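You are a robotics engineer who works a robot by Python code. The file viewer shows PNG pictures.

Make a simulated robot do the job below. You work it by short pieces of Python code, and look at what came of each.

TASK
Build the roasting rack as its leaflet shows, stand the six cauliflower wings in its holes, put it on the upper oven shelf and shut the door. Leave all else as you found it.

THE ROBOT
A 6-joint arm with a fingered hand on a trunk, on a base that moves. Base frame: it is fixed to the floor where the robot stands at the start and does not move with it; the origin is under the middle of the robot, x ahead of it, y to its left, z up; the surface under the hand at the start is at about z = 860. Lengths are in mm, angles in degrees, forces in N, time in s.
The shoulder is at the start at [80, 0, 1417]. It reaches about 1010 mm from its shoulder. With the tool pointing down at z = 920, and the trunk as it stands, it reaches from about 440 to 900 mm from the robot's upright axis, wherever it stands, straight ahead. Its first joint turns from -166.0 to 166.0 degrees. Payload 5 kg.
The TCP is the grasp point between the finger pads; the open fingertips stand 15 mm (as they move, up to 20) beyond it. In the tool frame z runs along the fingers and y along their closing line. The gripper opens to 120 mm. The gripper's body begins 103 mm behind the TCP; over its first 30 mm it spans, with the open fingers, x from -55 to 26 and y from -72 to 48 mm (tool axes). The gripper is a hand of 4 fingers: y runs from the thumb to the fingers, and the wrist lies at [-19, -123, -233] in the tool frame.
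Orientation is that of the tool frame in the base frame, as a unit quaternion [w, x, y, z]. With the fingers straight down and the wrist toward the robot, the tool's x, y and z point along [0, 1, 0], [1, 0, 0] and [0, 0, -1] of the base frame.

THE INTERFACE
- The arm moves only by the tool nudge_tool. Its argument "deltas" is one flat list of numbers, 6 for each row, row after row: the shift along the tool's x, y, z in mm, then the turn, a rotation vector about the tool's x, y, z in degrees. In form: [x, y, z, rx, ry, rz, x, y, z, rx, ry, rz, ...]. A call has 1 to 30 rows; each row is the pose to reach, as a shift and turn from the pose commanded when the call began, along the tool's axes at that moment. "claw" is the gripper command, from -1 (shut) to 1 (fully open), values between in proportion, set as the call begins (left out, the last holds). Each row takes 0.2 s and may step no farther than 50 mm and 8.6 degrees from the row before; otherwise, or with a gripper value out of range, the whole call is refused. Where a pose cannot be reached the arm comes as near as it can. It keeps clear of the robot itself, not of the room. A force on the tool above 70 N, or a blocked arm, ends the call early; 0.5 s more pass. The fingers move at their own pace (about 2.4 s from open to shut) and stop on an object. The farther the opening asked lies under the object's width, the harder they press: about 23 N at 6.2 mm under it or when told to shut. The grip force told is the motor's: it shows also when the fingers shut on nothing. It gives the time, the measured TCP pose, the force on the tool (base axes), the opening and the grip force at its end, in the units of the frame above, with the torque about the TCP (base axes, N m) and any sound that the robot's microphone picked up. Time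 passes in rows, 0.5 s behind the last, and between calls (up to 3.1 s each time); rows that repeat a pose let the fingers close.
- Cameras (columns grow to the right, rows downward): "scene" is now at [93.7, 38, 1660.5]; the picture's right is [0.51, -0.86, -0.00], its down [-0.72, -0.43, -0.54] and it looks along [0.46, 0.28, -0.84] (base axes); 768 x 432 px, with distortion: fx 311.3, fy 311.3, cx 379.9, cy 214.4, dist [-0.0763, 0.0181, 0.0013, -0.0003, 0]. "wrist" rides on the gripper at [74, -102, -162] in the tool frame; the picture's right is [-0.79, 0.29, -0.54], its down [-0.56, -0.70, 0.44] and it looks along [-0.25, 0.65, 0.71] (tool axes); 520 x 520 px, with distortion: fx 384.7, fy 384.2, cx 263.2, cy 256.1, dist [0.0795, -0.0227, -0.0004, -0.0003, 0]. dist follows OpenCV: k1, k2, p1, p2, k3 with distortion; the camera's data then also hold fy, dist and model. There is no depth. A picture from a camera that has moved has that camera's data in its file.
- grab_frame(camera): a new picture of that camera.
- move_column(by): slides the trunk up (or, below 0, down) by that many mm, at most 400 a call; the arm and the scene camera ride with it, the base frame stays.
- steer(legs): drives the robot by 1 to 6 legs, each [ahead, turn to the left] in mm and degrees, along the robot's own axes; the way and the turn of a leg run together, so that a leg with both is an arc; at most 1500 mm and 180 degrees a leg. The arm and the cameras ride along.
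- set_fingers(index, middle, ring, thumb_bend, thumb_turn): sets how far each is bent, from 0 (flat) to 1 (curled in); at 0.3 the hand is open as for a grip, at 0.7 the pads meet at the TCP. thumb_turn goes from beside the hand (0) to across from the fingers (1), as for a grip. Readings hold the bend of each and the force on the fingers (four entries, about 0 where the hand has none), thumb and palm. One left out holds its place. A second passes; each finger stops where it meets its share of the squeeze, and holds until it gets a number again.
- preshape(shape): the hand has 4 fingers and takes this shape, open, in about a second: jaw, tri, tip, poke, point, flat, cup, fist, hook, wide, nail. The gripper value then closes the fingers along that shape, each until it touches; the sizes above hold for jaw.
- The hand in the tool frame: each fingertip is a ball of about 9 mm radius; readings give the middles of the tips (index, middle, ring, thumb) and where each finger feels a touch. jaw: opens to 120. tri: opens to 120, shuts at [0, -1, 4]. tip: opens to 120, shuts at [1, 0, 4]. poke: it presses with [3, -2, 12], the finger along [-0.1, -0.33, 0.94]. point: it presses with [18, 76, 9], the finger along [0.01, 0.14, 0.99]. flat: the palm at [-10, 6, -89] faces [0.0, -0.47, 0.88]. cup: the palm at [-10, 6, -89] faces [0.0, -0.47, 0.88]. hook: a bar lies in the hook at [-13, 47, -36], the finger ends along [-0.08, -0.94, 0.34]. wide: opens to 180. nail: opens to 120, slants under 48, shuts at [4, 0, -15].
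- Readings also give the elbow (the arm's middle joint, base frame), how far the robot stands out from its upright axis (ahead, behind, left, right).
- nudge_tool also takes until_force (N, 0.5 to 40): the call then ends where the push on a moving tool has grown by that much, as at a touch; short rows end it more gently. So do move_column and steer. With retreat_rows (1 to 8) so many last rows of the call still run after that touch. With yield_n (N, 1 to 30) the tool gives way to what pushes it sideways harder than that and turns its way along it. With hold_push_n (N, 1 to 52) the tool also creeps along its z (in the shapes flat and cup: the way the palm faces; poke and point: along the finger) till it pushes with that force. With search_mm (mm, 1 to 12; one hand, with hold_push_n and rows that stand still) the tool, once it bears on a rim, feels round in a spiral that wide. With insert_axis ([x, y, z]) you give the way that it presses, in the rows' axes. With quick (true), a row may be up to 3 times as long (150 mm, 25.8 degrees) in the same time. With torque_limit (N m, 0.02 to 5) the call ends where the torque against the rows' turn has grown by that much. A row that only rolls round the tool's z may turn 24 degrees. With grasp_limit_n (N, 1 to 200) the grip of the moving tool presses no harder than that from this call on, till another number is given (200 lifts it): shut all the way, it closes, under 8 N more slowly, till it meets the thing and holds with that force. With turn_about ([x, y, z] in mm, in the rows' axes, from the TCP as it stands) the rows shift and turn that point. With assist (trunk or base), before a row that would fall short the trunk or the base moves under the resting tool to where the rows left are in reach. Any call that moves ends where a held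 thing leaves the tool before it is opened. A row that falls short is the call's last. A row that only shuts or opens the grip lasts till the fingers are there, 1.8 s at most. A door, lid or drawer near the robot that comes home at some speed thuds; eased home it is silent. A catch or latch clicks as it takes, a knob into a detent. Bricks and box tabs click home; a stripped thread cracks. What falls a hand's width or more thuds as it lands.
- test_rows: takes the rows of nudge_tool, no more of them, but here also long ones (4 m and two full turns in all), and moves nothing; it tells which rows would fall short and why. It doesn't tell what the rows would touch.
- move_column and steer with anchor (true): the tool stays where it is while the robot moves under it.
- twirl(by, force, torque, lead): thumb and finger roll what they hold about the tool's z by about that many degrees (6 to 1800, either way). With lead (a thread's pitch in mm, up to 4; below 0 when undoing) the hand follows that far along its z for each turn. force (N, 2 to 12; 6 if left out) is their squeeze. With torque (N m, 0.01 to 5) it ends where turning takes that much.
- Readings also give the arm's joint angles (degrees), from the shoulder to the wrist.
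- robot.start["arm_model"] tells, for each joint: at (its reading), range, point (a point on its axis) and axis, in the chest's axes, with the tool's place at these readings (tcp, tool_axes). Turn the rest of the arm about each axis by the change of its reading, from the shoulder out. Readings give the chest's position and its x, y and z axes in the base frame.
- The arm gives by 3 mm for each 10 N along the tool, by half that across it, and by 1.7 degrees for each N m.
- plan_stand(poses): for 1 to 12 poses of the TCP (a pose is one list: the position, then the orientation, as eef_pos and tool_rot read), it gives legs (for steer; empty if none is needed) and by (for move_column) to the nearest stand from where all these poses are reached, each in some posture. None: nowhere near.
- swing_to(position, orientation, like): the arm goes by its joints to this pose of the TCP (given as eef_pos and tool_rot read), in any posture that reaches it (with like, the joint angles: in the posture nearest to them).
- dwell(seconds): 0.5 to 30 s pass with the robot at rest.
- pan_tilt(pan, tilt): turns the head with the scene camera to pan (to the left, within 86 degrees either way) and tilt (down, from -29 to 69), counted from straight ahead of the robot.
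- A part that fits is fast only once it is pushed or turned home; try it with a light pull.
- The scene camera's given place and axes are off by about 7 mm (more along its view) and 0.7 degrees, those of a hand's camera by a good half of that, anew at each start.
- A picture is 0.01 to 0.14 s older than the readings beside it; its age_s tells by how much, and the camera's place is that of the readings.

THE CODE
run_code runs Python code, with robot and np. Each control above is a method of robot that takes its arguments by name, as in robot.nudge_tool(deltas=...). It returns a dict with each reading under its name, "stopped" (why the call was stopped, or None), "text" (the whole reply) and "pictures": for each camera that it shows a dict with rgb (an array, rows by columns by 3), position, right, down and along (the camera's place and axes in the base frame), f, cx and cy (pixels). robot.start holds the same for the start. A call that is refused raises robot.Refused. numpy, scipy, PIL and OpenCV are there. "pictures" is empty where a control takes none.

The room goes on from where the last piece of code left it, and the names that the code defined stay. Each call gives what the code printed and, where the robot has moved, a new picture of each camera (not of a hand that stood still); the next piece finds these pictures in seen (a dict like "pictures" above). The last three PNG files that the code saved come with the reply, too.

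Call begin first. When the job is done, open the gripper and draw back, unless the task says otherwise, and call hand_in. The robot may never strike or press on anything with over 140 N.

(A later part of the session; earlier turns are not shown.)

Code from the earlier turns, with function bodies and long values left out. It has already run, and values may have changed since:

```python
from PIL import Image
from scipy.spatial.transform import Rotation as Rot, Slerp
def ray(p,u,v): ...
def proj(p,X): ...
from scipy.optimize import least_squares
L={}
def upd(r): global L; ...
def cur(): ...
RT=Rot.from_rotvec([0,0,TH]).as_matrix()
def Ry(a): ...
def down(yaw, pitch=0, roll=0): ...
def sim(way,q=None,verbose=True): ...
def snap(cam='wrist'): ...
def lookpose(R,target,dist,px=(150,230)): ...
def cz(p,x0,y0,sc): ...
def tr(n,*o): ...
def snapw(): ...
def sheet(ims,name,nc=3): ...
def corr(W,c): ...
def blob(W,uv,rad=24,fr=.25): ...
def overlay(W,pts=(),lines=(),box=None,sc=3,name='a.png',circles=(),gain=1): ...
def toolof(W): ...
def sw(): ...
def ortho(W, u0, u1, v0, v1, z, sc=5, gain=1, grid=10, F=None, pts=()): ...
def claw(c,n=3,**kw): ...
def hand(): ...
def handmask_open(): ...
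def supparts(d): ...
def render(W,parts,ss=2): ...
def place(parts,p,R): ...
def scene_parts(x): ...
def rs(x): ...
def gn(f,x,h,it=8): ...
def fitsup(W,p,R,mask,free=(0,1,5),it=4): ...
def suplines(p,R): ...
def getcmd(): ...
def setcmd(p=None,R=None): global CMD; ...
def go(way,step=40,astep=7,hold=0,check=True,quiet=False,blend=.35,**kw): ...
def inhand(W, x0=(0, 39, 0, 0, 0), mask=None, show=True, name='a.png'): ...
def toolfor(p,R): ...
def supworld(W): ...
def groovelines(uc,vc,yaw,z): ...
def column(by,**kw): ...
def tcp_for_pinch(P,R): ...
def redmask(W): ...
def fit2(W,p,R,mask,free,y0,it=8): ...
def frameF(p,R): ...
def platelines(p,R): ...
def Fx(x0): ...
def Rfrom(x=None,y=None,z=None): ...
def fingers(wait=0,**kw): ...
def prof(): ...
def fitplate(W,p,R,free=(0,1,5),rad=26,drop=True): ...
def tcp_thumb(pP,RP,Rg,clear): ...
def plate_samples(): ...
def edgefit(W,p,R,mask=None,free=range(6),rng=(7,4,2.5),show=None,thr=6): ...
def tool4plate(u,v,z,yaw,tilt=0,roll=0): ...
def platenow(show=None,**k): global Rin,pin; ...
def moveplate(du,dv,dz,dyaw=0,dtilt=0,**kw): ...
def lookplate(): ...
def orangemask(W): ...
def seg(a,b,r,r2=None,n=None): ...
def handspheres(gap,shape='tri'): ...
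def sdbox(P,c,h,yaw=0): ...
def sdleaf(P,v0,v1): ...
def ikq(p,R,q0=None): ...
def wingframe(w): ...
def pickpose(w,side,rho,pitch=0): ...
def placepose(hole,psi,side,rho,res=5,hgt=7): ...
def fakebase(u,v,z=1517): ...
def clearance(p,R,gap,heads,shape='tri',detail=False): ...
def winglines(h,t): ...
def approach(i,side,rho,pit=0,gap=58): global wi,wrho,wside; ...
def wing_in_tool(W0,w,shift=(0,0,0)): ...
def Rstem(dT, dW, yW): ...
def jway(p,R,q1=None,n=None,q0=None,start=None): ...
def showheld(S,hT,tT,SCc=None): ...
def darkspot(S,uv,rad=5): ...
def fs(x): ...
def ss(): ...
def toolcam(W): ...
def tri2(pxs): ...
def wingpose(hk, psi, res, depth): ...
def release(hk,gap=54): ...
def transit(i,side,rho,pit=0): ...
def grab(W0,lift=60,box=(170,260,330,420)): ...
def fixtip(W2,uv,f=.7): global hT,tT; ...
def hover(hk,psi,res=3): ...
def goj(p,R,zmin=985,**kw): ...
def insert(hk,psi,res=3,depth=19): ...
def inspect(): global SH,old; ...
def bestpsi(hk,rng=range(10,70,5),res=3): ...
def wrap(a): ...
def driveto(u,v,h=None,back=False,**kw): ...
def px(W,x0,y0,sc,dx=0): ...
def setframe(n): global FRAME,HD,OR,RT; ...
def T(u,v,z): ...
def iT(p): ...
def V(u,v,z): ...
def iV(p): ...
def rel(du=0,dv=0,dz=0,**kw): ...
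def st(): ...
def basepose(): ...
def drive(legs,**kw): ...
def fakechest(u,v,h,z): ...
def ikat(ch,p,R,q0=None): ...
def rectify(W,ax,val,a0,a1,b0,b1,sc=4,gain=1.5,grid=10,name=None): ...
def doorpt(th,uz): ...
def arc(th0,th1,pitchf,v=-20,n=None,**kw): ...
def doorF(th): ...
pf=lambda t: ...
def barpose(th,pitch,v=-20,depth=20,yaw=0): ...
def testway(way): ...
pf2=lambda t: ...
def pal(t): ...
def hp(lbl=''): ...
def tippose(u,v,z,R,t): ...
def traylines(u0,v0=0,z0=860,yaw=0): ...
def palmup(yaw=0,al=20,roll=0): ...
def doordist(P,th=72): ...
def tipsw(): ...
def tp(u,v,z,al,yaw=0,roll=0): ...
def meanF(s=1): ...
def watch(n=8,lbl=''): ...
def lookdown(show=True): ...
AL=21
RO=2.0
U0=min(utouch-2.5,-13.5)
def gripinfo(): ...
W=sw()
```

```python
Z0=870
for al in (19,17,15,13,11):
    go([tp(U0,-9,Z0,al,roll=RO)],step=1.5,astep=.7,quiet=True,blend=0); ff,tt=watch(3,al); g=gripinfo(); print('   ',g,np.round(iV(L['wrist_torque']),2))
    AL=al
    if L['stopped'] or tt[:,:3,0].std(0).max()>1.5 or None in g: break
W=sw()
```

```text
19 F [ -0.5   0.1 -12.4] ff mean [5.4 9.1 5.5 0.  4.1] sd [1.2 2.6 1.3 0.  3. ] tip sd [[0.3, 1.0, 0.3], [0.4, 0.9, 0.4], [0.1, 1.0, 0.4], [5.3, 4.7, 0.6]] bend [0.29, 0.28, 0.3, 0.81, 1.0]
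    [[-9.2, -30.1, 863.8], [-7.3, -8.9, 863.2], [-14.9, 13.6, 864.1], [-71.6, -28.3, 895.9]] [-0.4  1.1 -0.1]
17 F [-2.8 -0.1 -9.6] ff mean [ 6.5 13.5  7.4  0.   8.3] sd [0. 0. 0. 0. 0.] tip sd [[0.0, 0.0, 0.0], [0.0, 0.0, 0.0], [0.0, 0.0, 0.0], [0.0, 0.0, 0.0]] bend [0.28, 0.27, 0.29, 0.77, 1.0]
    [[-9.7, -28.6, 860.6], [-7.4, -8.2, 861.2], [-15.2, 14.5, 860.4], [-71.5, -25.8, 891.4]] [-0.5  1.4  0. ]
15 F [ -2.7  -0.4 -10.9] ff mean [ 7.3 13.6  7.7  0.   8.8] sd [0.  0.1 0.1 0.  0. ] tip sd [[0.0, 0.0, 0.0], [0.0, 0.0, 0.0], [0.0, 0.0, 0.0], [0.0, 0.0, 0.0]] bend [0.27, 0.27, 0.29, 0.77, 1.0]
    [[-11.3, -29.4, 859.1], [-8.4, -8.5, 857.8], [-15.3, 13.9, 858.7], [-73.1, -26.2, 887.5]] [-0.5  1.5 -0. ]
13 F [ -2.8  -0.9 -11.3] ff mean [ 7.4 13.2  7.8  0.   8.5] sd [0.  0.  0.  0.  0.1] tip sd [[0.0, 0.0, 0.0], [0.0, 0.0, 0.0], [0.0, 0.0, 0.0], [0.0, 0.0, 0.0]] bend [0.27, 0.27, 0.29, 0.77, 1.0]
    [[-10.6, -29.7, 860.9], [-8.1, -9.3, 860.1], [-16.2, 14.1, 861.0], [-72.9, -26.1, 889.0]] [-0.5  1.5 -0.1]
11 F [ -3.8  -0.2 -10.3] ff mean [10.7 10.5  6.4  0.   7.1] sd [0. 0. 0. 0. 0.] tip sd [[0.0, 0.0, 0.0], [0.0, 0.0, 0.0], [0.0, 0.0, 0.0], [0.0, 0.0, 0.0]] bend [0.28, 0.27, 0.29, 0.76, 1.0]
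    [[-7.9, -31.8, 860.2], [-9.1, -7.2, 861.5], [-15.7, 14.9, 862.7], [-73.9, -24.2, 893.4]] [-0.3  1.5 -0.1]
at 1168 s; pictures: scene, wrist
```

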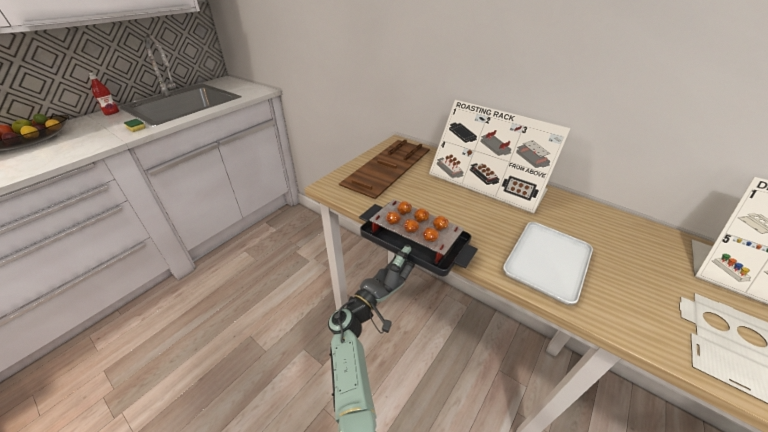

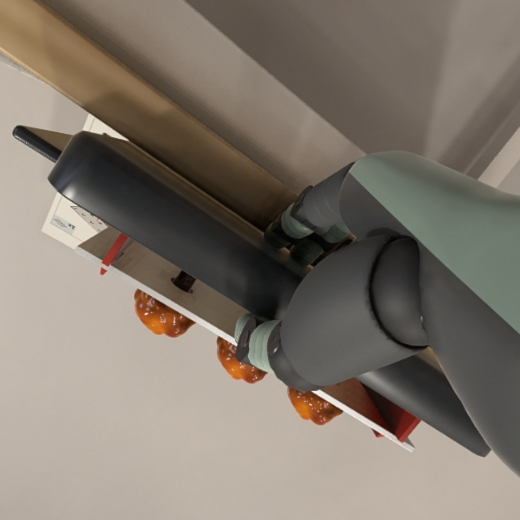

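```python
for k in range(3):
    upd(robot.dwell(seconds=1)); print(iV(L['ft_force']),iV(L.get('mean force',[0,0,0])),np.round(iV(L['wrist_torque']),2),L['finger forces'],L['grip_force'])
print(L['text']); st(); print(tipsw()); hp()
print(iT(getcmd()[0]), np.degrees(Rot.from_matrix(getcmd()[1].T@cur()[1]).as_rotvec()))
W=sw(); overlay(W,lines=traylines(-75)+[[T(0,-140,860),T(0,140,860)]],sc=2.2,gain=1.7);
```

```text
[ -4.   -0.4 -10.7] [ -4.   -0.2 -10.4] [-0.3  1.5 -0. ] [10.8, 10.5, 6.5, 0.0, 7.1, 0.0] 17.5
[ -4.    0.4 -10. ] [ -3.8  -0.3 -10.2] [-0.4  1.5 -0. ] [10.7, 10.6, 6.3, 0.0, 7.1, 0.1] 17.5
[ -4.7  -0.9 -11. ] [ -4.2  -0.2 -10.4] [-0.3  1.5 -0. ] [10.7, 10.5, 6.4, 0.0, 7.0, 0.0] 17.0
t: 1171.5
eef_pos: [233.4, 324.4, 903.6]
tool_rot: [0.701, -0.254, 0.243, -0.621]
ft_force: [-4.6, -1.4, -11.0]
mean force: [-4.12, -0.65, -10.42]
wrist_torque: [-0.49, 1.5, -0.01]
finger_gap: 58.5
grip_force: 17.0
shape: fingers
bend: [0.28, 0.27, 0.29, 0.76, 1.0]
finger forces: [10.7, 10.5, 6.4, 0.0, 7.0, 0.0]
fingertips: [[8.2, 74.2, 1.6], [-14.2, 75.1, 2.3], [-36.0, 70.8, -1.7], [3.1, 0.4, -0.5]]
touch: [[10.5, 72.9, 6.7], [-14.8, 71.9, 7.2], [-35.7, 67.3, 3.4], [2.5, 2.1, -11.6]]
joint angles: [-10.1, 17.9, 0.0, 66.5, -110.5, -50.5, -70.7]
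elbow: [-211.1, 52.4, 882.3]
trunk travel left (down, up): [-537.0, 303.0]
robot x, y, heading: [-368.6, -137.1, 43.5]
stands out: [831.0, 296.0, 338.0, 338.0]
chest position: [-364.5, -134.0, 1258.6]
chest axes: [[0.7252, 0.6886, -0.0017], [-0.6886, 0.7252, 0.0], [0.0013, 0.0012, 1.0]]
head pan, tilt: [0.0, 39.9]
t 1171.5 uvz [-67.7 -22.6 903.6] y [0.753, 0.021, -0.658] z [0.658, -0.015, 0.753] F [ -4.2  -0.2 -10.4] T [-0.33, 1.54, -0.01] gap 58.5 grip 17.0 q [-10.0, 18.0, 0.0, 66.0, -110.0, -50.0, -71.0] stop None {'touch': [[10.5, 72.9, 6.7], [-14.8, 71.9, 7.2], [-35.7, 67.3, 3.4], [2.5, 2.1, -11.6]]}
[[-10.8 -29.2 855.8]
 [ -9.8  -6.8 856.3]
 [-15.8  14.9 856.7]
 [-67.8 -25.6 902.9]]
 bend [0.28, 0.27, 0.29, 0.76, 1.0] ff [10.7, 10.5, 6.4, 0.0, 7.0, 0.0] xfn [[8, 103, 48], [-14, 104, 48], [-36, 98, 46], [3, 37, 81]] touch [[10, 104, 53], [-15, 103, 54], [-36, 98, 53], [2, 33, 70]]
[-67.5 -24.2 908.9] [-2.  -0.6 -0.1]
at 1171 s; pictures: scene, wrist, a.png
```

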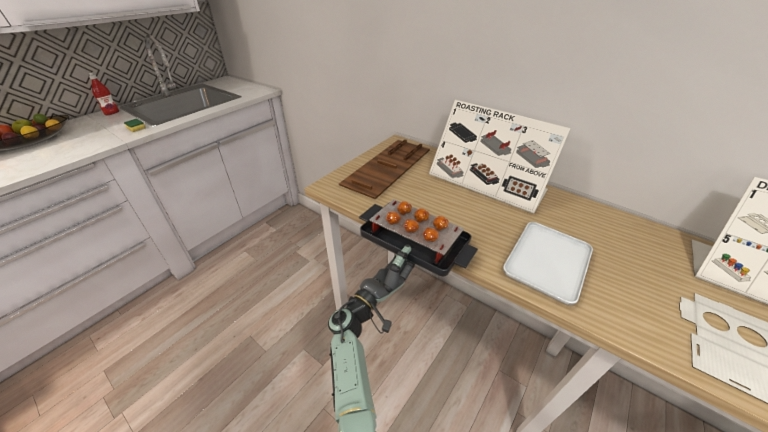

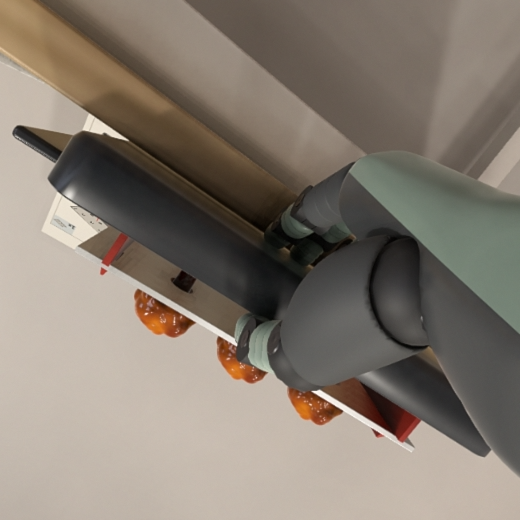

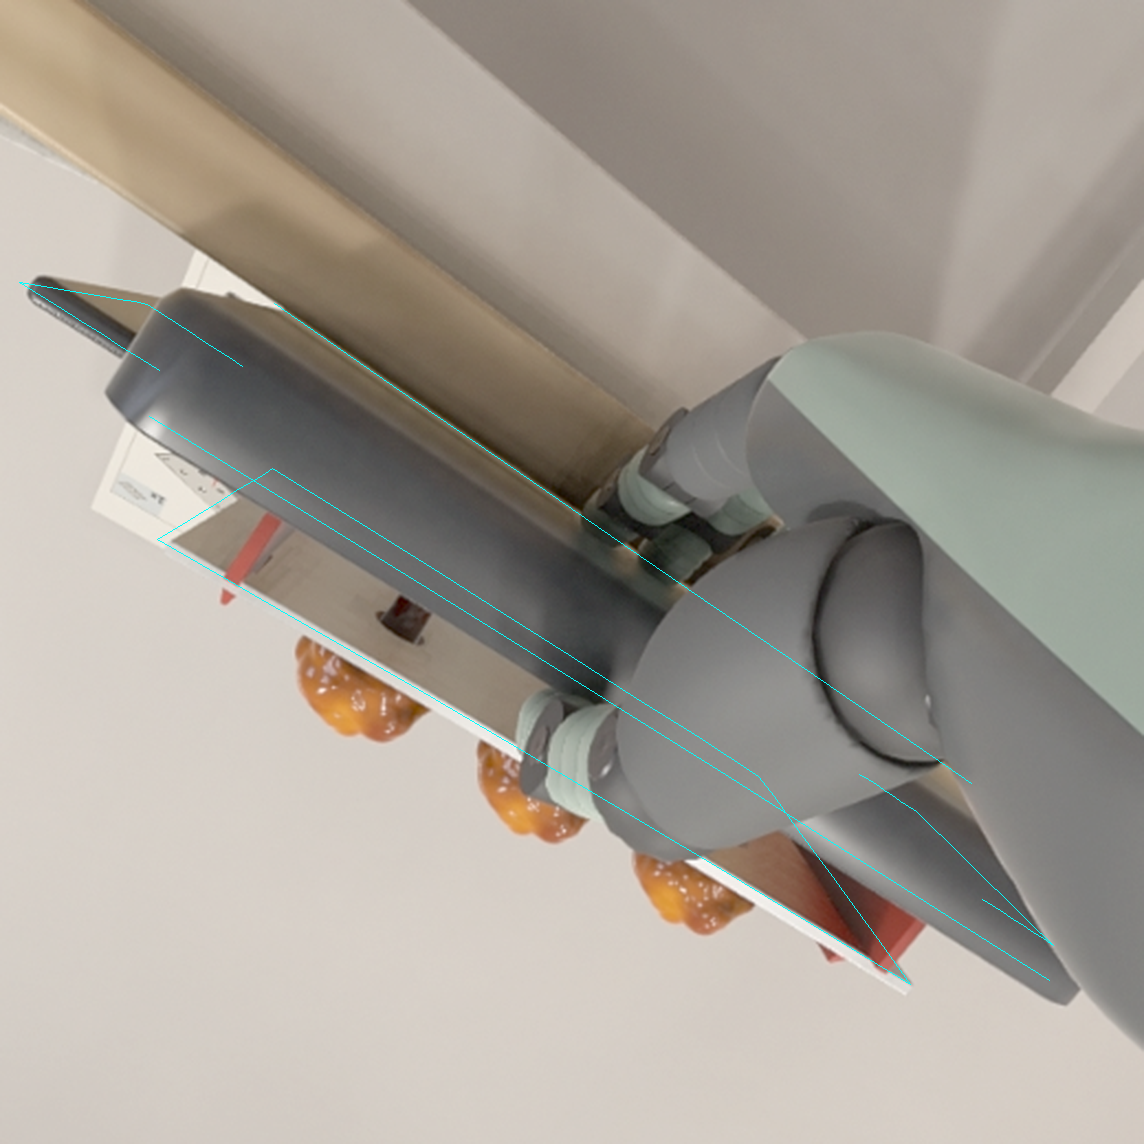

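```python
for u,z in ((U0-3,872),(U0-4,876),(U0-4,880)):
    go([tp(u,-9,z,AL,roll=RO)],step=1.2,quiet=True,blend=0); ff,tt=watch(3,z); g=gripinfo(); print('   ',g,np.round(iV(L['wrist_torque']),2), np.round(pal(L['fingertips'])[3]))
    if L['stopped'] or None in g: break
W=sw(); overlay(W,lines=traylines(-79,0,868)+[[T(0,-140,860),T(0,140,860)]],sc=2.2,gain=1.7);
```

```text
872 F [  0.   -0.2 -11. ] ff mean [ 7.5 10.4  6.7  0.   7.3] sd [0.1 0.1 0.  0.  0. ] tip sd [[0.0, 0.0, 0.0], [0.0, 0.0, 0.0], [0.0, 0.0, 0.0], [0.0, 0.0, 0.0]] bend [0.28, 0.27, 0.29, 0.76, 1.0]
    [[-13.8, -29.7, 863.0], [-11.2, -6.9, 863.0], [-16.8, 14.7, 863.1], [-76.2, -24.5, 893.8]] [-0.4  1.5 -0. ] [ 3. 37. 81.]
876 F [  0.1   0.  -11.7] ff mean [ 7.  10.6  7.5  0.   7.7] sd [0.1 0.  0.  0.  0. ] tip sd [[0.0, 0.0, 0.0], [0.0, 0.0, 0.0], [0.0, 0.0, 0.0], [0.0, 0.0, 0.0]] bend [0.28, 0.27, 0.29, 0.76, 1.0]
    [[-14.9, -30.7, 867.0], [-12.3, -9.1, 866.5], [-18.9, 13.4, 865.0], [-76.5, -26.4, 898.9]] [-0.4  1.5  0. ] [ 3. 37. 81.]
880 F [ -0.2  -0.  -11.1] ff mean [ 7.1 10.6  7.6  0.   7.8] sd [0.  0.1 0.  0.  0.1] tip sd [[0.0, 0.0, 0.0], [0.0, 0.0, 0.0], [0.0, 0.0, 0.0], [0.0, 0.0, 0.0]] bend [0.28, 0.27, 0.29, 0.76, 1.0]
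    [[-15.6, -30.7, 871.9], [-12.6, -7.9, 871.3], [-19.2, 13.8, 870.7], [-77.7, -25.7, 904.1]] [-0.4  1.5  0. ] [ 3. 37. 81.]
at 1179 s; pictures: scene, wrist, a.png
```

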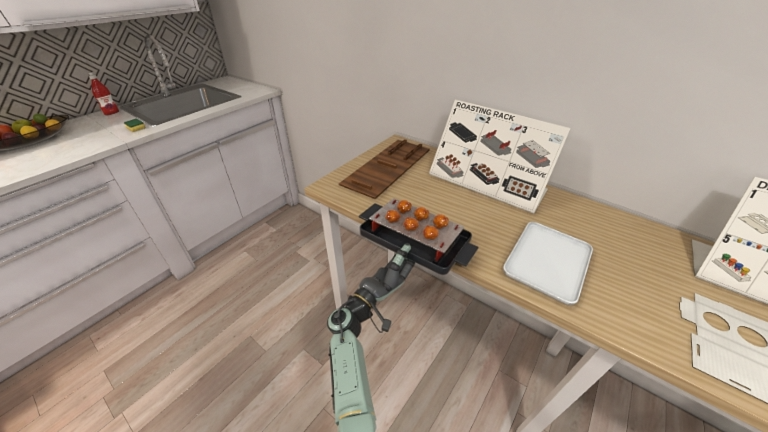

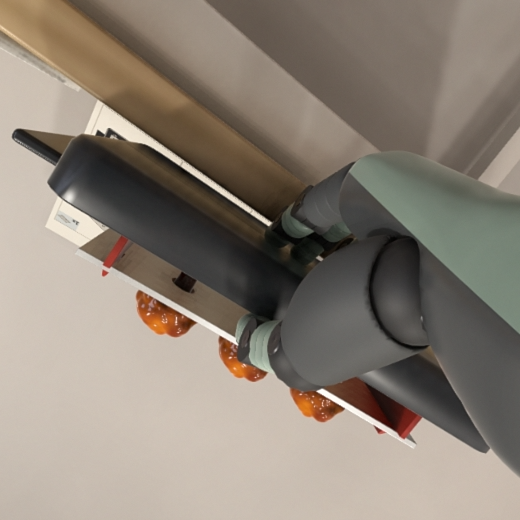

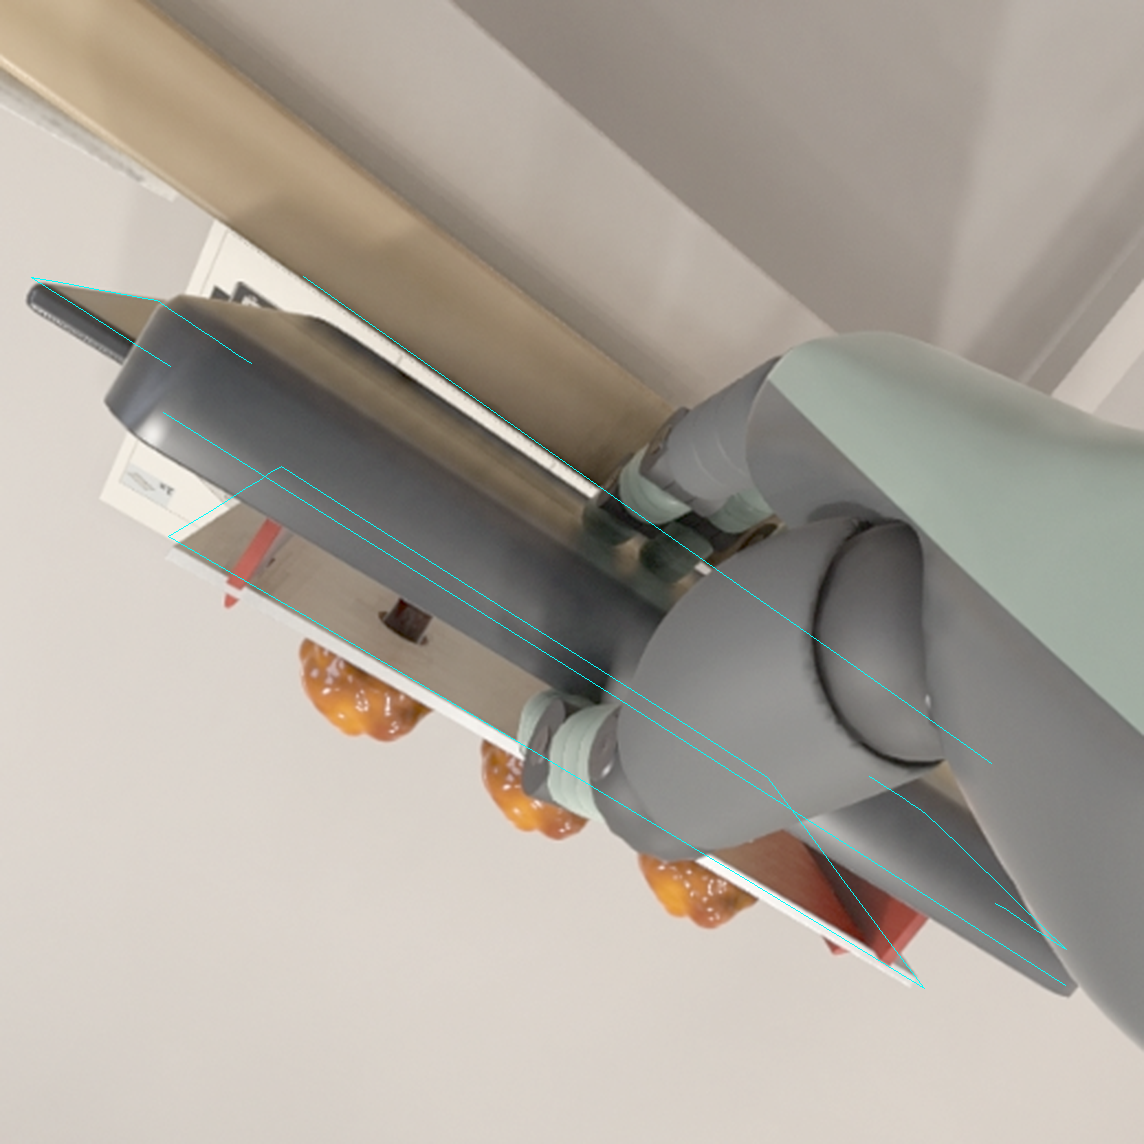

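```python
Wg0=W
a=overlay(W,box=(0,110,170,300),sc=5,gain=1.7,name=None); b=overlay(W,box=(340,340,510,530-10),sc=5,gain=1.7,name=None)
b=np.vstack([b,np.zeros((a.shape[0]-b.shape[0],b.shape[1],3),np.uint8)])
Image.fromarray(np.hstack([a,b])).save('a.png')
upd(robot.dwell(seconds=20)); hp(); print(iV(L['mean force']))
Wg1=sw()
d=np.abs(Wg1['rgb'].astype(int)-Wg0['rgb']).mean(2); Image.fromarray(np.clip(d*4,0,255).astype(np.uint8)).save('b.png')
```

```text
bend [0.28, 0.27, 0.29, 0.76, 1.0] ff [7.2, 10.6, 7.5, 0.0, 7.8, 0.0] xfn [[8, 103, 47], [-14, 105, 47], [-36, 99, 46], [3, 37, 81]] touch [[8, 102, 54], [-13, 103, 54], [-37, 97, 51], [2, 33, 71]]
[  0.1  -0.  -11.3]
at 1199 s; pictures: scene, wrist, a.png, b.png
```

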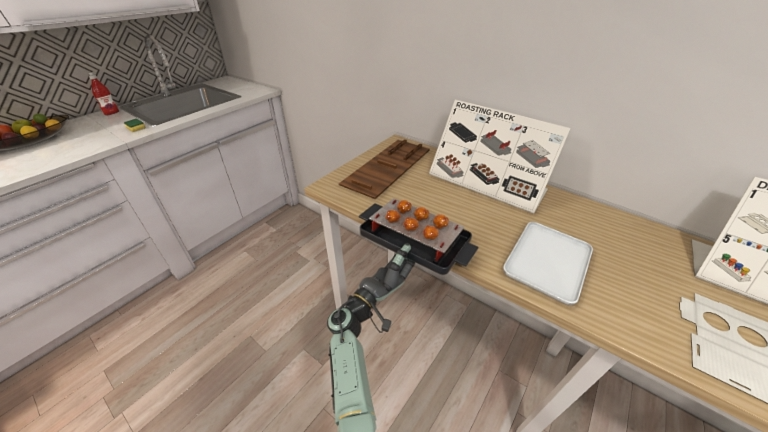

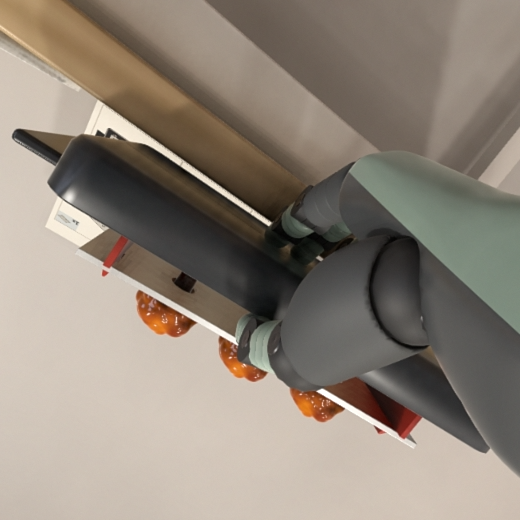

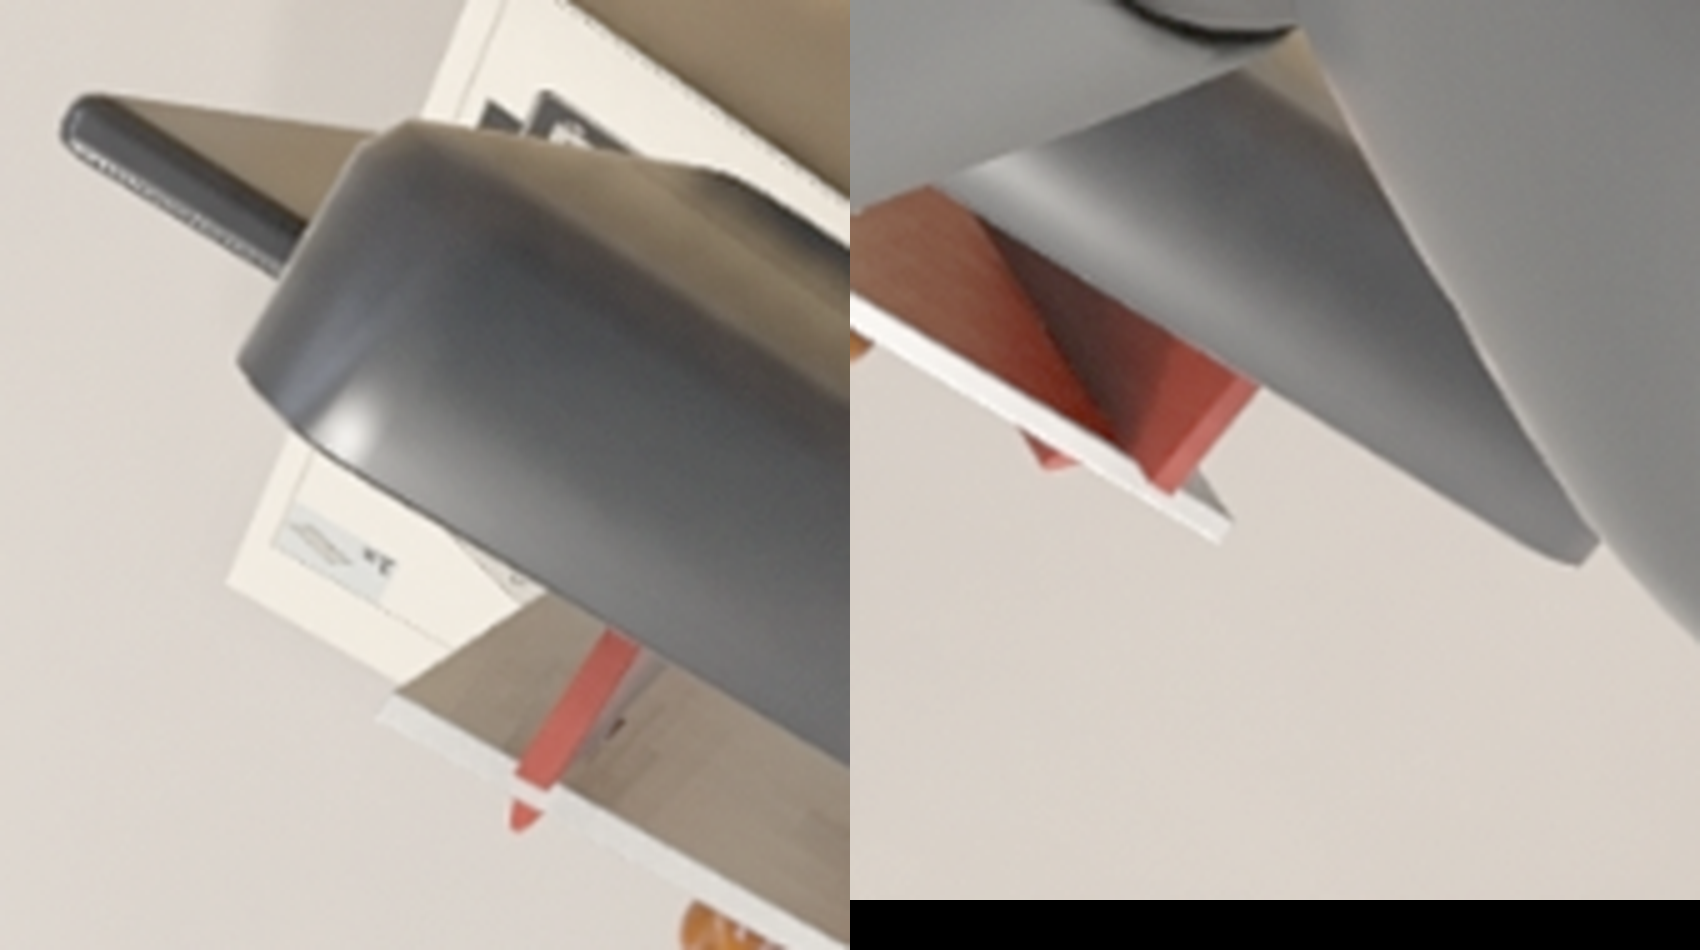

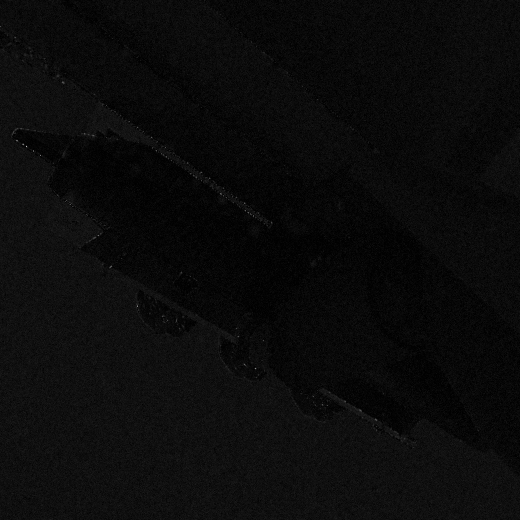

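```python
def trayfit(W,pts,lines,x0):
    def pose(x): return T(*x[:3]),RT@Rot.from_euler('xyz',x[3:],degrees=True).as_matrix()
    def f(x):
        p,R=pose(x);r=[]
        for X,uv in pts: r+=list(proj(W,p+R@np.array(X,float))[0]-(np.array(uv)-.5))
        for (X,D),uv,w in lines:
            o,d=ray(W,uv[0]-.5,uv[1]-.5);A=p+R@np.array(X,float);Dw=R@np.array(D,float);n=np.cross(A-o,Dw);n/=np.linalg.norm(n);r.append(n@d*385*w)
        return np.array(r)
    o=least_squares(f,x0);print(np.round(o.x,1),np.round(o.fun,1));return pose(o.x)
pts=[((27.5,-125,55.4),(79,248.4)),((27.5,-125,58.4),(75.2,253.4)),((27.5,125,55.4),(416.6,444)),((27.5,125,58.4),(414,449))]
ex,ey=(1,0,0),(0,1,0)
lines=[(((0,-125,55.4),ex),(109,228.4),1),(((0,0,28.5),ey),(120,234.4),1),(((0,0,28.5),ey),(450,433.6),1),(((0,-182,22),ex),(22,129),.7),(((0,-182,22),ex),(74,136.6),.7),
       (((182,0,0),ey),(148,145.6),1),(((182,0,0),ey),(272.7,226),1),(((0,-144,0),ex),(100,136.4),.5),(((0,-144,0),ex),(138,143.6),.5)]
pT,RTr=trayfit(Wg0,pts,lines,[-79,0,872,0,3,0])
TRp,TRR=Wg0['tR'].T@(pT-Wg0['tp']),Wg0['tR'].T@RTr   # tray pose in the tool frame
print(TRp); print('tips in tray frame',np.round((np.array(L['fingertips'])-TRp)@TRR,1),'touch',np.round((np.array(L['touch'])-TRp)@TRR,1))
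```

```text
[-74.7  -0.5 874.   -1.    1.9   0.6] [-0.5  0.1  0.4 -0.4  0.5  0.6  0.3 -1.2  0.5  0.1 -0.4 -0.8  0.   1.7 -1.8 -0.9  0.1]
[-23.   22.3 -33.2]
tips in tray frame [[ 61.7 -30.6  -8.1]
 [ 63.7  -9.5  -7.4]
 [ 58.5  13.5  -6.8]
 [  3.6 -27.7  38.1]] touch [[ 62.  -31.6  -0.9]
 [ 63.7  -9.9  -0.4]
 [ 57.4  13.7  -1.2]
 [ -2.1 -26.5  29.2]]
at 1199 s; pictures: none, as the robot has not moved
```

```python
for z in (876,872.5):
    go([tp(U0-3,-9,z,AL,roll=RO+.7)],step=1.2,quiet=True,blend=0); ff,tt=watch(1,z); print('   ',gripinfo())
for b in (.73,.7,.62):
    fingers(wait=1,thumb_bend=b,thumb_turn=1); ff,tt=watch(2,b); print('   ',gripinfo(), np.round(pal(L['fingertips'])[3]))
for z in (866,861,856,851,846):
    go([tp(U0-4,-9,z,AL,roll=RO+.7)],step=1.5,quiet=True,blend=0); ff,tt=watch(1,z); print('   ',gripinfo(), tipsw()[3])
```

```text
876 F [  0.1  -0.1 -11.1] ff mean [ 7.2 10.8  7.4  0.1  7.8] sd [0. 0. 0. 0. 0.] tip sd [[0.0, 0.0, 0.0], [0.0, 0.0, 0.0], [0.0, 0.0, 0.0], [0.0, 0.0, 0.0]] bend [0.28, 0.27, 0.29, 0.76, 1.0]
    [[-13.5, -29.5, 866.0], [-10.9, -7.7, 866.0], [-17.1, 14.6, 865.6], [-75.8, -25.3, 899.1]]
872.5 F [ -0.2  -0.  -10.6] ff mean [ 7.  10.2  6.9  0.   7.1] sd [0. 0. 0. 0. 0.] tip sd [[0.0, 0.0, 0.0], [0.0, 0.0, 0.0], [0.0, 0.0, 0.0], [0.0, 0.0, 0.0]] bend [0.28, 0.27, 0.29, 0.76, 1.0]
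    [[-12.7, -28.0, 863.9], [-10.5, -6.4, 863.8], [-17.0, 14.4, 863.5], [-75.7, -23.5, 895.4]]
0.73 F [ -3.1   0.7 -12.2] ff mean [3.4 9.9 3.2 0.  0. ] sd [0. 0. 0. 0. 0.] tip sd [[0.0, 0.0, 0.0], [0.0, 0.0, 0.0], [0.0, 0.0, 0.0], [0.0, 0.0, 0.0]] bend [0.25, 0.25, 0.27, 0.74, 1.0]
    [[-11.0, -29.7, 865.1], [-6.5, -8.4, 862.2], [-14.8, 14.3, 865.0], None] [-0. 33. 86.]
0.7 F [ -2.8   1.1 -12.5] ff mean [ 2.1 11.4  3.5  0.   0. ] sd [0.1 0.1 0.1 0.  0. ] tip sd [[0.0, 0.0, 0.0], [0.0, 0.0, 0.0], [0.0, 0.0, 0.0], [0.0, 0.0, 0.0]] bend [0.26, 0.25, 0.27, 0.7, 1.0]
    [[-11.8, -30.3, 864.0], [-6.2, -8.6, 862.5], [-15.7, 13.8, 864.2], None] [ 2. 30. 87.]
0.62 F [ -3.    0.9 -12.4] ff mean [ 2.  11.6  3.4  0.   0. ] sd [0.1 0.  0.1 0.  0. ] tip sd [[0.0, 0.0, 0.0], [0.0, 0.0, 0.0], [0.0, 0.0, 0.0], [0.0, 0.0, 0.0]] bend [0.26, 0.25, 0.27, 0.63, 1.0]
    [[-12.1, -29.7, 865.5], [-6.1, -9.3, 862.9], [-15.4, 14.1, 864.4], None] [ 0. 20. 95.]
866 F [-0.9  1.3 -9.3] ff mean [1.3 7.4 3.  0.  0.1] sd [0. 0. 0. 0. 0.] tip sd [[0.0, 0.0, 0.0], [0.0, 0.0, 0.0], [0.0, 0.0, 0.0], [0.0, 0.0, 0.0]] bend [0.26, 0.25, 0.27, 0.63, 1.0]
    [[-11.6, -29.8, 860.3], [-7.8, -8.8, 860.2], [-15.5, 13.9, 861.4], None] [-85.2 -24.9 919.7]
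861 F [ 0.2  0.8 -4. ] ff mean [0.7 1.9 1.4 0.1 0. ] sd [0. 0. 0. 0. 0.] tip sd [[0.0, 0.0, 0.0], [0.0, 0.0, 0.0], [0.0, 0.0, 0.0], [0.0, 0.0, 0.0]] bend [0.27, 0.26, 0.28, 0.62, 1.0]
    [[-11.6, -29.6, 860.9], [-9.6, -7.4, 860.1], [-15.6, 13.7, 861.6], None] [-84.8 -24.7 916.7]
856 F [-0.3 -0.1  0.4] ff mean [0.1 0.  0.1 0.  0. ] sd [0. 0. 0. 0. 0.] tip sd [[0.0, 0.0, 0.0], [0.0, 0.0, 0.0], [0.0, 0.0, 0.0], [0.0, 0.0, 0.0]] bend [0.27, 0.27, 0.29, 0.62, 1.0]
    [None, None, None, None] [-85.1 -25.5 910.8]
851 F [ 0.1 -0.1 -0.1] ff mean [0.1 0.  0.  0.1 0.1] sd [0. 0. 0. 0. 0.] tip sd [[0.0, 0.0, 0.0], [0.0, 0.0, 0.0], [0.0, 0.0, 0.0], [0.0, 0.0, 0.0]] bend [0.27, 0.27, 0.29, 0.62, 1.0]
    [None, None, None, None] [-85.  -24.6 906.6]
846 F [-0.2  0.1  0.2] ff mean [0.1 0.1 0.  0.  0. ] sd [0. 0. 0. 0. 0.] tip sd [[0.0, 0.0, 0.0], [0.0, 0.0, 0.0], [0.0, 0.0, 0.0], [0.0, 0.0, 0.0]] bend [0.27, 0.27, 0.29, 0.62, 1.0]
    [None, None, None, None] [-86.  -25.3 901.2]
at 1220 s; pictures: scene, wrist
```

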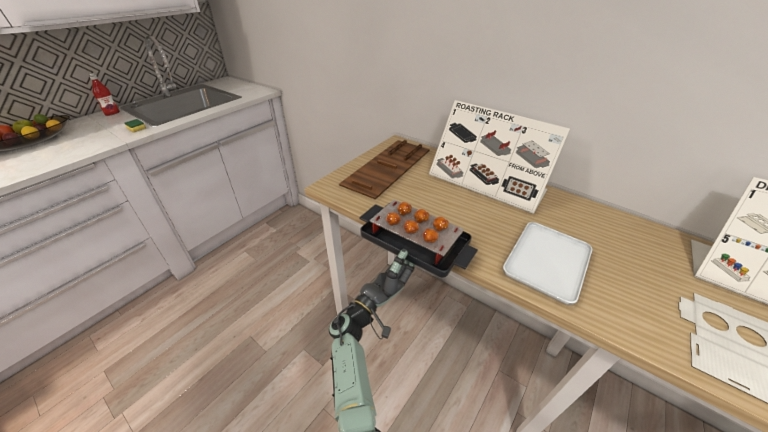

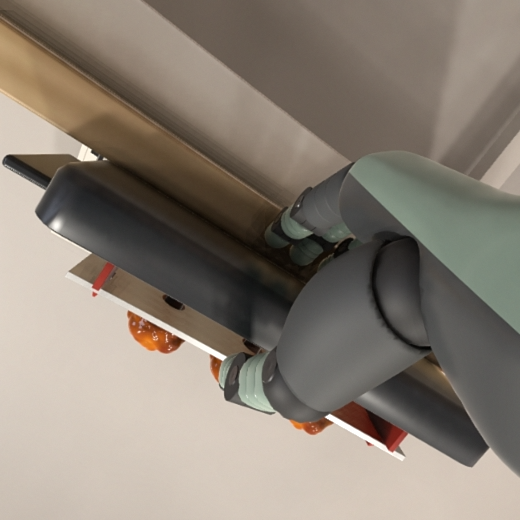

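```python
AL=21; RO=2.5
go([tp(-28,-9,838,AL,roll=RO)],step=4,astep=2,until_force=2.5,quiet=True)
claw(1,6,grasp_limit_n=5); claw(98/60-1,5); upd(robot.dwell(seconds=1)); hp(); setcmd()
FT=np.mean(L['fingertips'][:3],0); print(FT, tipsw())
U0=-15.5
go([tp(-22,-9,843,AL,roll=RO),tp(U0,-9,843,AL,roll=RO)],step=3,until_force=2,hold=1); print(tipsw())
for z in (851,853,855):
    go([tp(U0,-9,z,AL,roll=RO)],step=2,quiet=True,blend=0); ff,tt=watch(2,z)
print(tipsw())
W=sw(); overlay(W,lines=traylines(-76)+[[T(0,-140,860),T(0,140,860)]],sc=2.2,gain=1.7);
```

```text
bend [0.37, 0.37, 0.37, 0.37, 0.98] ff [0.0, 0.1, 0.1, 0.1, 0.0, 0.0] xfn [[8, 91, 59], [-13, 90, 58], [-36, 89, 54], [0, -14, 113]] touch 
[-13.7  58.6   3.5] [[ -30.5  -31.4  845.8]
 [ -31.1  -10.1  846.2]
 [ -33.7   12.5  843.7]
 [-109.6  -28.   933.2]]
t 1228.3 uvz [-55.5 -24.1 883.4] y [0.655, 0.037, -0.755] z [0.756, -0.025, 0.654] F [-0.3 -0.3 -0.1] T [-0.02, 0.01, -0.01] gap 98.7 grip 0.0 q [-10.0, 18.0, 0.0, 70.0, -98.0, -48.0, -80.0] stop None 
[[-13.2 -30.1 842.6]
 [-13.9  -8.8 843.1]
 [-16.5  13.9 840.6]
 [-90.9 -27.  930.6]]
851 F [-0.  -0.1 -0.8] ff mean [0.  0.6 0.  0.  0. ] sd [0. 0. 0. 0. 0.] tip sd [[0.0, 0.0, 0.0], [0.0, 0.0, 0.0], [0.0, 0.0, 0.0], [0.0, 0.0, 0.0]] bend [0.37, 0.37, 0.37, 0.37, 0.98]
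853 F [ 0.1  0.3 -2.2] ff mean [0.6 1.7 0.1 0.  0. ] sd [0.  0.4 0.  0.  0. ] tip sd [[0.0, 0.0, 0.0], [0.4, 0.4, 0.5], [0.0, 0.0, 0.0], [0.0, 0.0, 0.0]] bend [0.37, 0.37, 0.37, 0.37, 0.98]
855 F [-0.  -0.1 -5. ] ff mean [1.6 3.4 0.  0.  0. ] sd [0.4 0.2 0.  0.  0. ] tip sd [[0.5, 0.4, 1.0], [0.0, 0.1, 0.5], [0.0, 0.0, 0.0], [0.0, 0.0, 0.0]] bend [0.37, 0.37, 0.37, 0.37, 0.98]
[[-14.1 -30.3 853. ]
 [-14.5  -8.8 851.8]
 [-17.   13.  850.6]
 [-91.  -26.9 941.4]]
at 1234 s; pictures: scene, wrist, a.png
```

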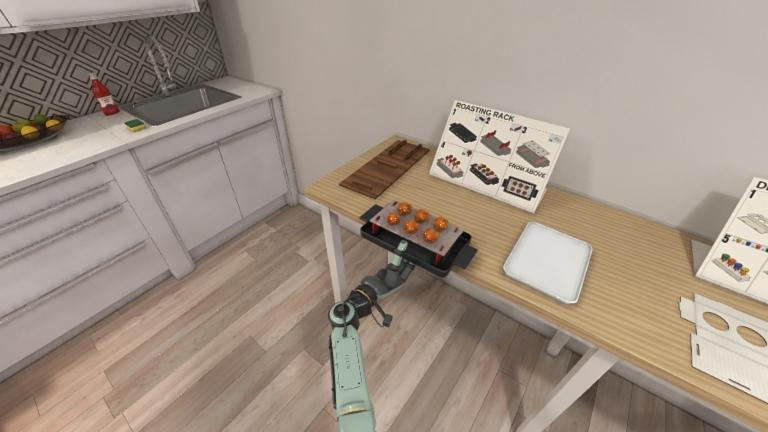

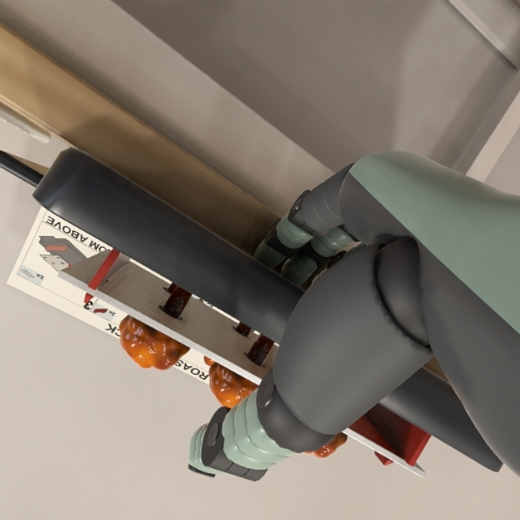

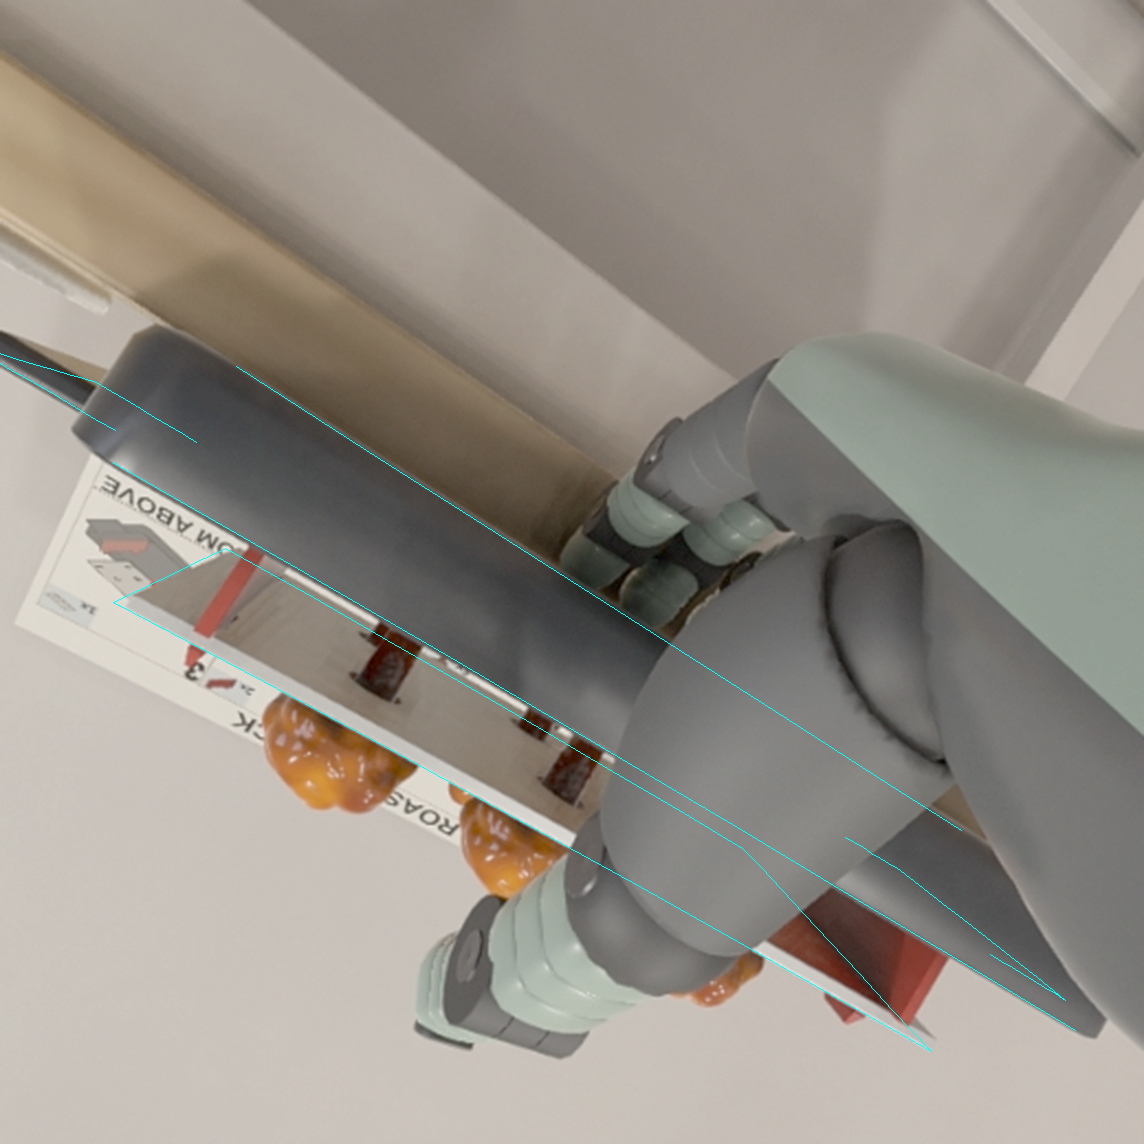

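```python
claw(88/60-1,4,grasp_limit_n=5); hp(); 
fingers(wait=2.5,thumb_bend=.66,thumb_turn=1); hp(); ff,tt=watch(3,'t.66'); print(tipsw())
upd(robot.nudge_tool(deltas=[0]*12,grasp_limit_n=200))
for z in (860,864,868):
    go([tp(U0,-9,z,AL,roll=RO)],step=1.5,quiet=True,blend=0); ff,tt=watch(2,z); print('   ',gripinfo(), tipsw()[3])
```

```text
bend [0.38, 0.37, 0.39, 0.38, 0.99] ff [2.3, 2.6, 1.1, 0.1, 0.1, 0.1] xfn [[7, 90, 59], [-14, 90, 57], [-36, 86, 55], [0, -7, 110]] touch [[7, 87, 65], [-14, 87, 65], [-36, 83, 62], None]
 bend [0.37, 0.37, 0.39, 0.66, 1.0] ff [1.7, 2.1, 1.3, 0.0, 0.1, 0.0] xfn [[8, 90, 58], [-14, 90, 56], [-36, 86, 55], [1, 26, 89]] touch [[7, 87, 65], [-14, 88, 65], [-36, 84, 62], None]
t.66 F [ 0.7  0.2 -5. ] ff mean [1.7 2.2 1.4 0.  0.1] sd [0. 0. 0. 0. 0.] tip sd [[0.0, 0.0, 0.0], [0.0, 0.0, 0.0], [0.0, 0.0, 0.0], [0.0, 0.0, 0.0]] bend [0.37, 0.37, 0.39, 0.66, 1.0]
[[-14.9 -30.7 852.7]
 [-14.6  -8.8 851.6]
 [-19.4  13.  852.7]
 [-62.6 -25.6 905.1]]
860 F [ -1.8  -0.1 -12. ] ff mean [4.6 4.  3.3 0.  0. ] sd [0.1 0.  0.  0.  0. ] tip sd [[0.0, 0.0, 0.0], [0.0, 0.0, 0.0], [0.0, 0.0, 0.0], [0.0, 0.0, 0.0]] bend [0.36, 0.36, 0.38, 0.66, 1.0]
    [[-14.2, -29.3, 860.7], [-14.9, -9.4, 861.1], [-19.3, 13.2, 860.8], None] [-63.8 -24.6 912.2]
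864 F [ -0.7  -0.7 -12.7] ff mean [5.3 4.  3.1 0.  0. ] sd [0.  0.2 0.1 0.  0. ] tip sd [[0.0, 0.0, 0.0], [0.0, 0.0, 0.0], [0.0, 0.0, 0.0], [0.0, 0.0, 0.0]] bend [0.36, 0.35, 0.38, 0.66, 1.0]
    [[-14.4, -30.9, 862.2], [-13.7, -8.9, 862.4], [-18.8, 14.7, 862.6], None] [-64.5 -24.3 914. ]
868 F [ -0.7  -1.  -12.4] ff mean [5.  4.4 3.  0.  0. ] sd [0.  0.  0.1 0.  0. ] tip sd [[0.0, 0.0, 0.0], [0.0, 0.0, 0.0], [0.0, 0.0, 0.0], [0.0, 0.0, 0.0]] bend [0.36, 0.35, 0.37, 0.67, 1.0]
    [[-14.6, -29.5, 868.8], [-12.8, -7.5, 869.1], [-17.7, 14.3, 868.8], None] [-62.8 -23.2 919.3]
at 1252 s; pictures: scene, wrist
```

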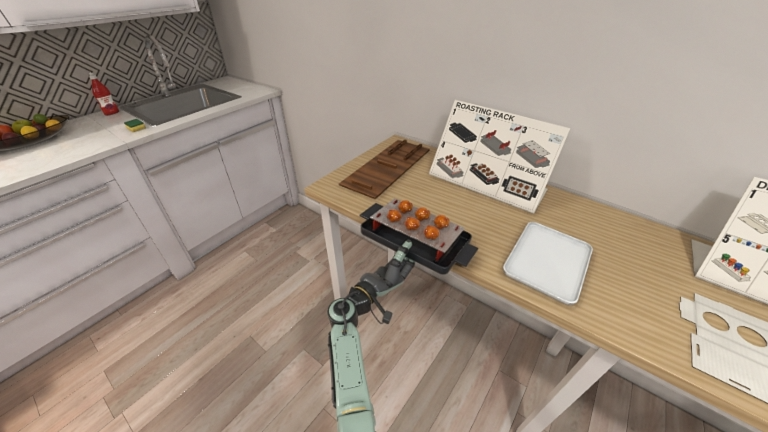

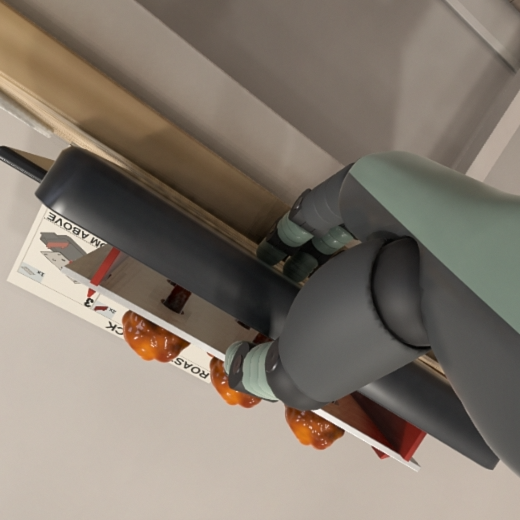

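```python
fingers(wait=2,thumb_bend=.76,thumb_turn=1); hp(); ff,tt=watch(4,'t.76'); print('   ',gripinfo(), tipsw()[3], np.round(iV(L['wrist_torque']),2))
W=sw(); overlay(W,lines=traylines(-76,0,864)+[[T(0,-140,860),T(0,140,860)]],sc=2.2,gain=1.7);
```

```text
bend [0.34, 0.32, 0.34, 0.8, 1.0] ff [7.8, 9.2, 7.2, 0.0, 8.7, 0.1] xfn [[8, 95, 54], [-14, 97, 53], [-36, 92, 50], [3, 40, 77]] touch [[8, 93, 59], [-13, 93, 59], [-36, 89, 57], [3, 30, 65]]
t.76 F [-0.4 -0.3 -9.5] ff mean [7.8 9.2 7.2 0.  8.7] sd [0.1 0.  0.  0.  0. ] tip sd [[0.0, 0.0, 0.0], [0.0, 0.0, 0.0], [0.0, 0.0, 0.0], [0.0, 0.0, 0.0]] bend [0.34, 0.32, 0.34, 0.8, 1.0]
    [[-13.0, -30.2, 858.8], [-12.4, -8.3, 859.6], [-16.5, 14.5, 859.8], [-68.0, -25.2, 890.2]] [-54.7 -25.4 897.1] [-0.4  1.1 -0. ]
at 1257 s; pictures: scene, wrist, a.png
```

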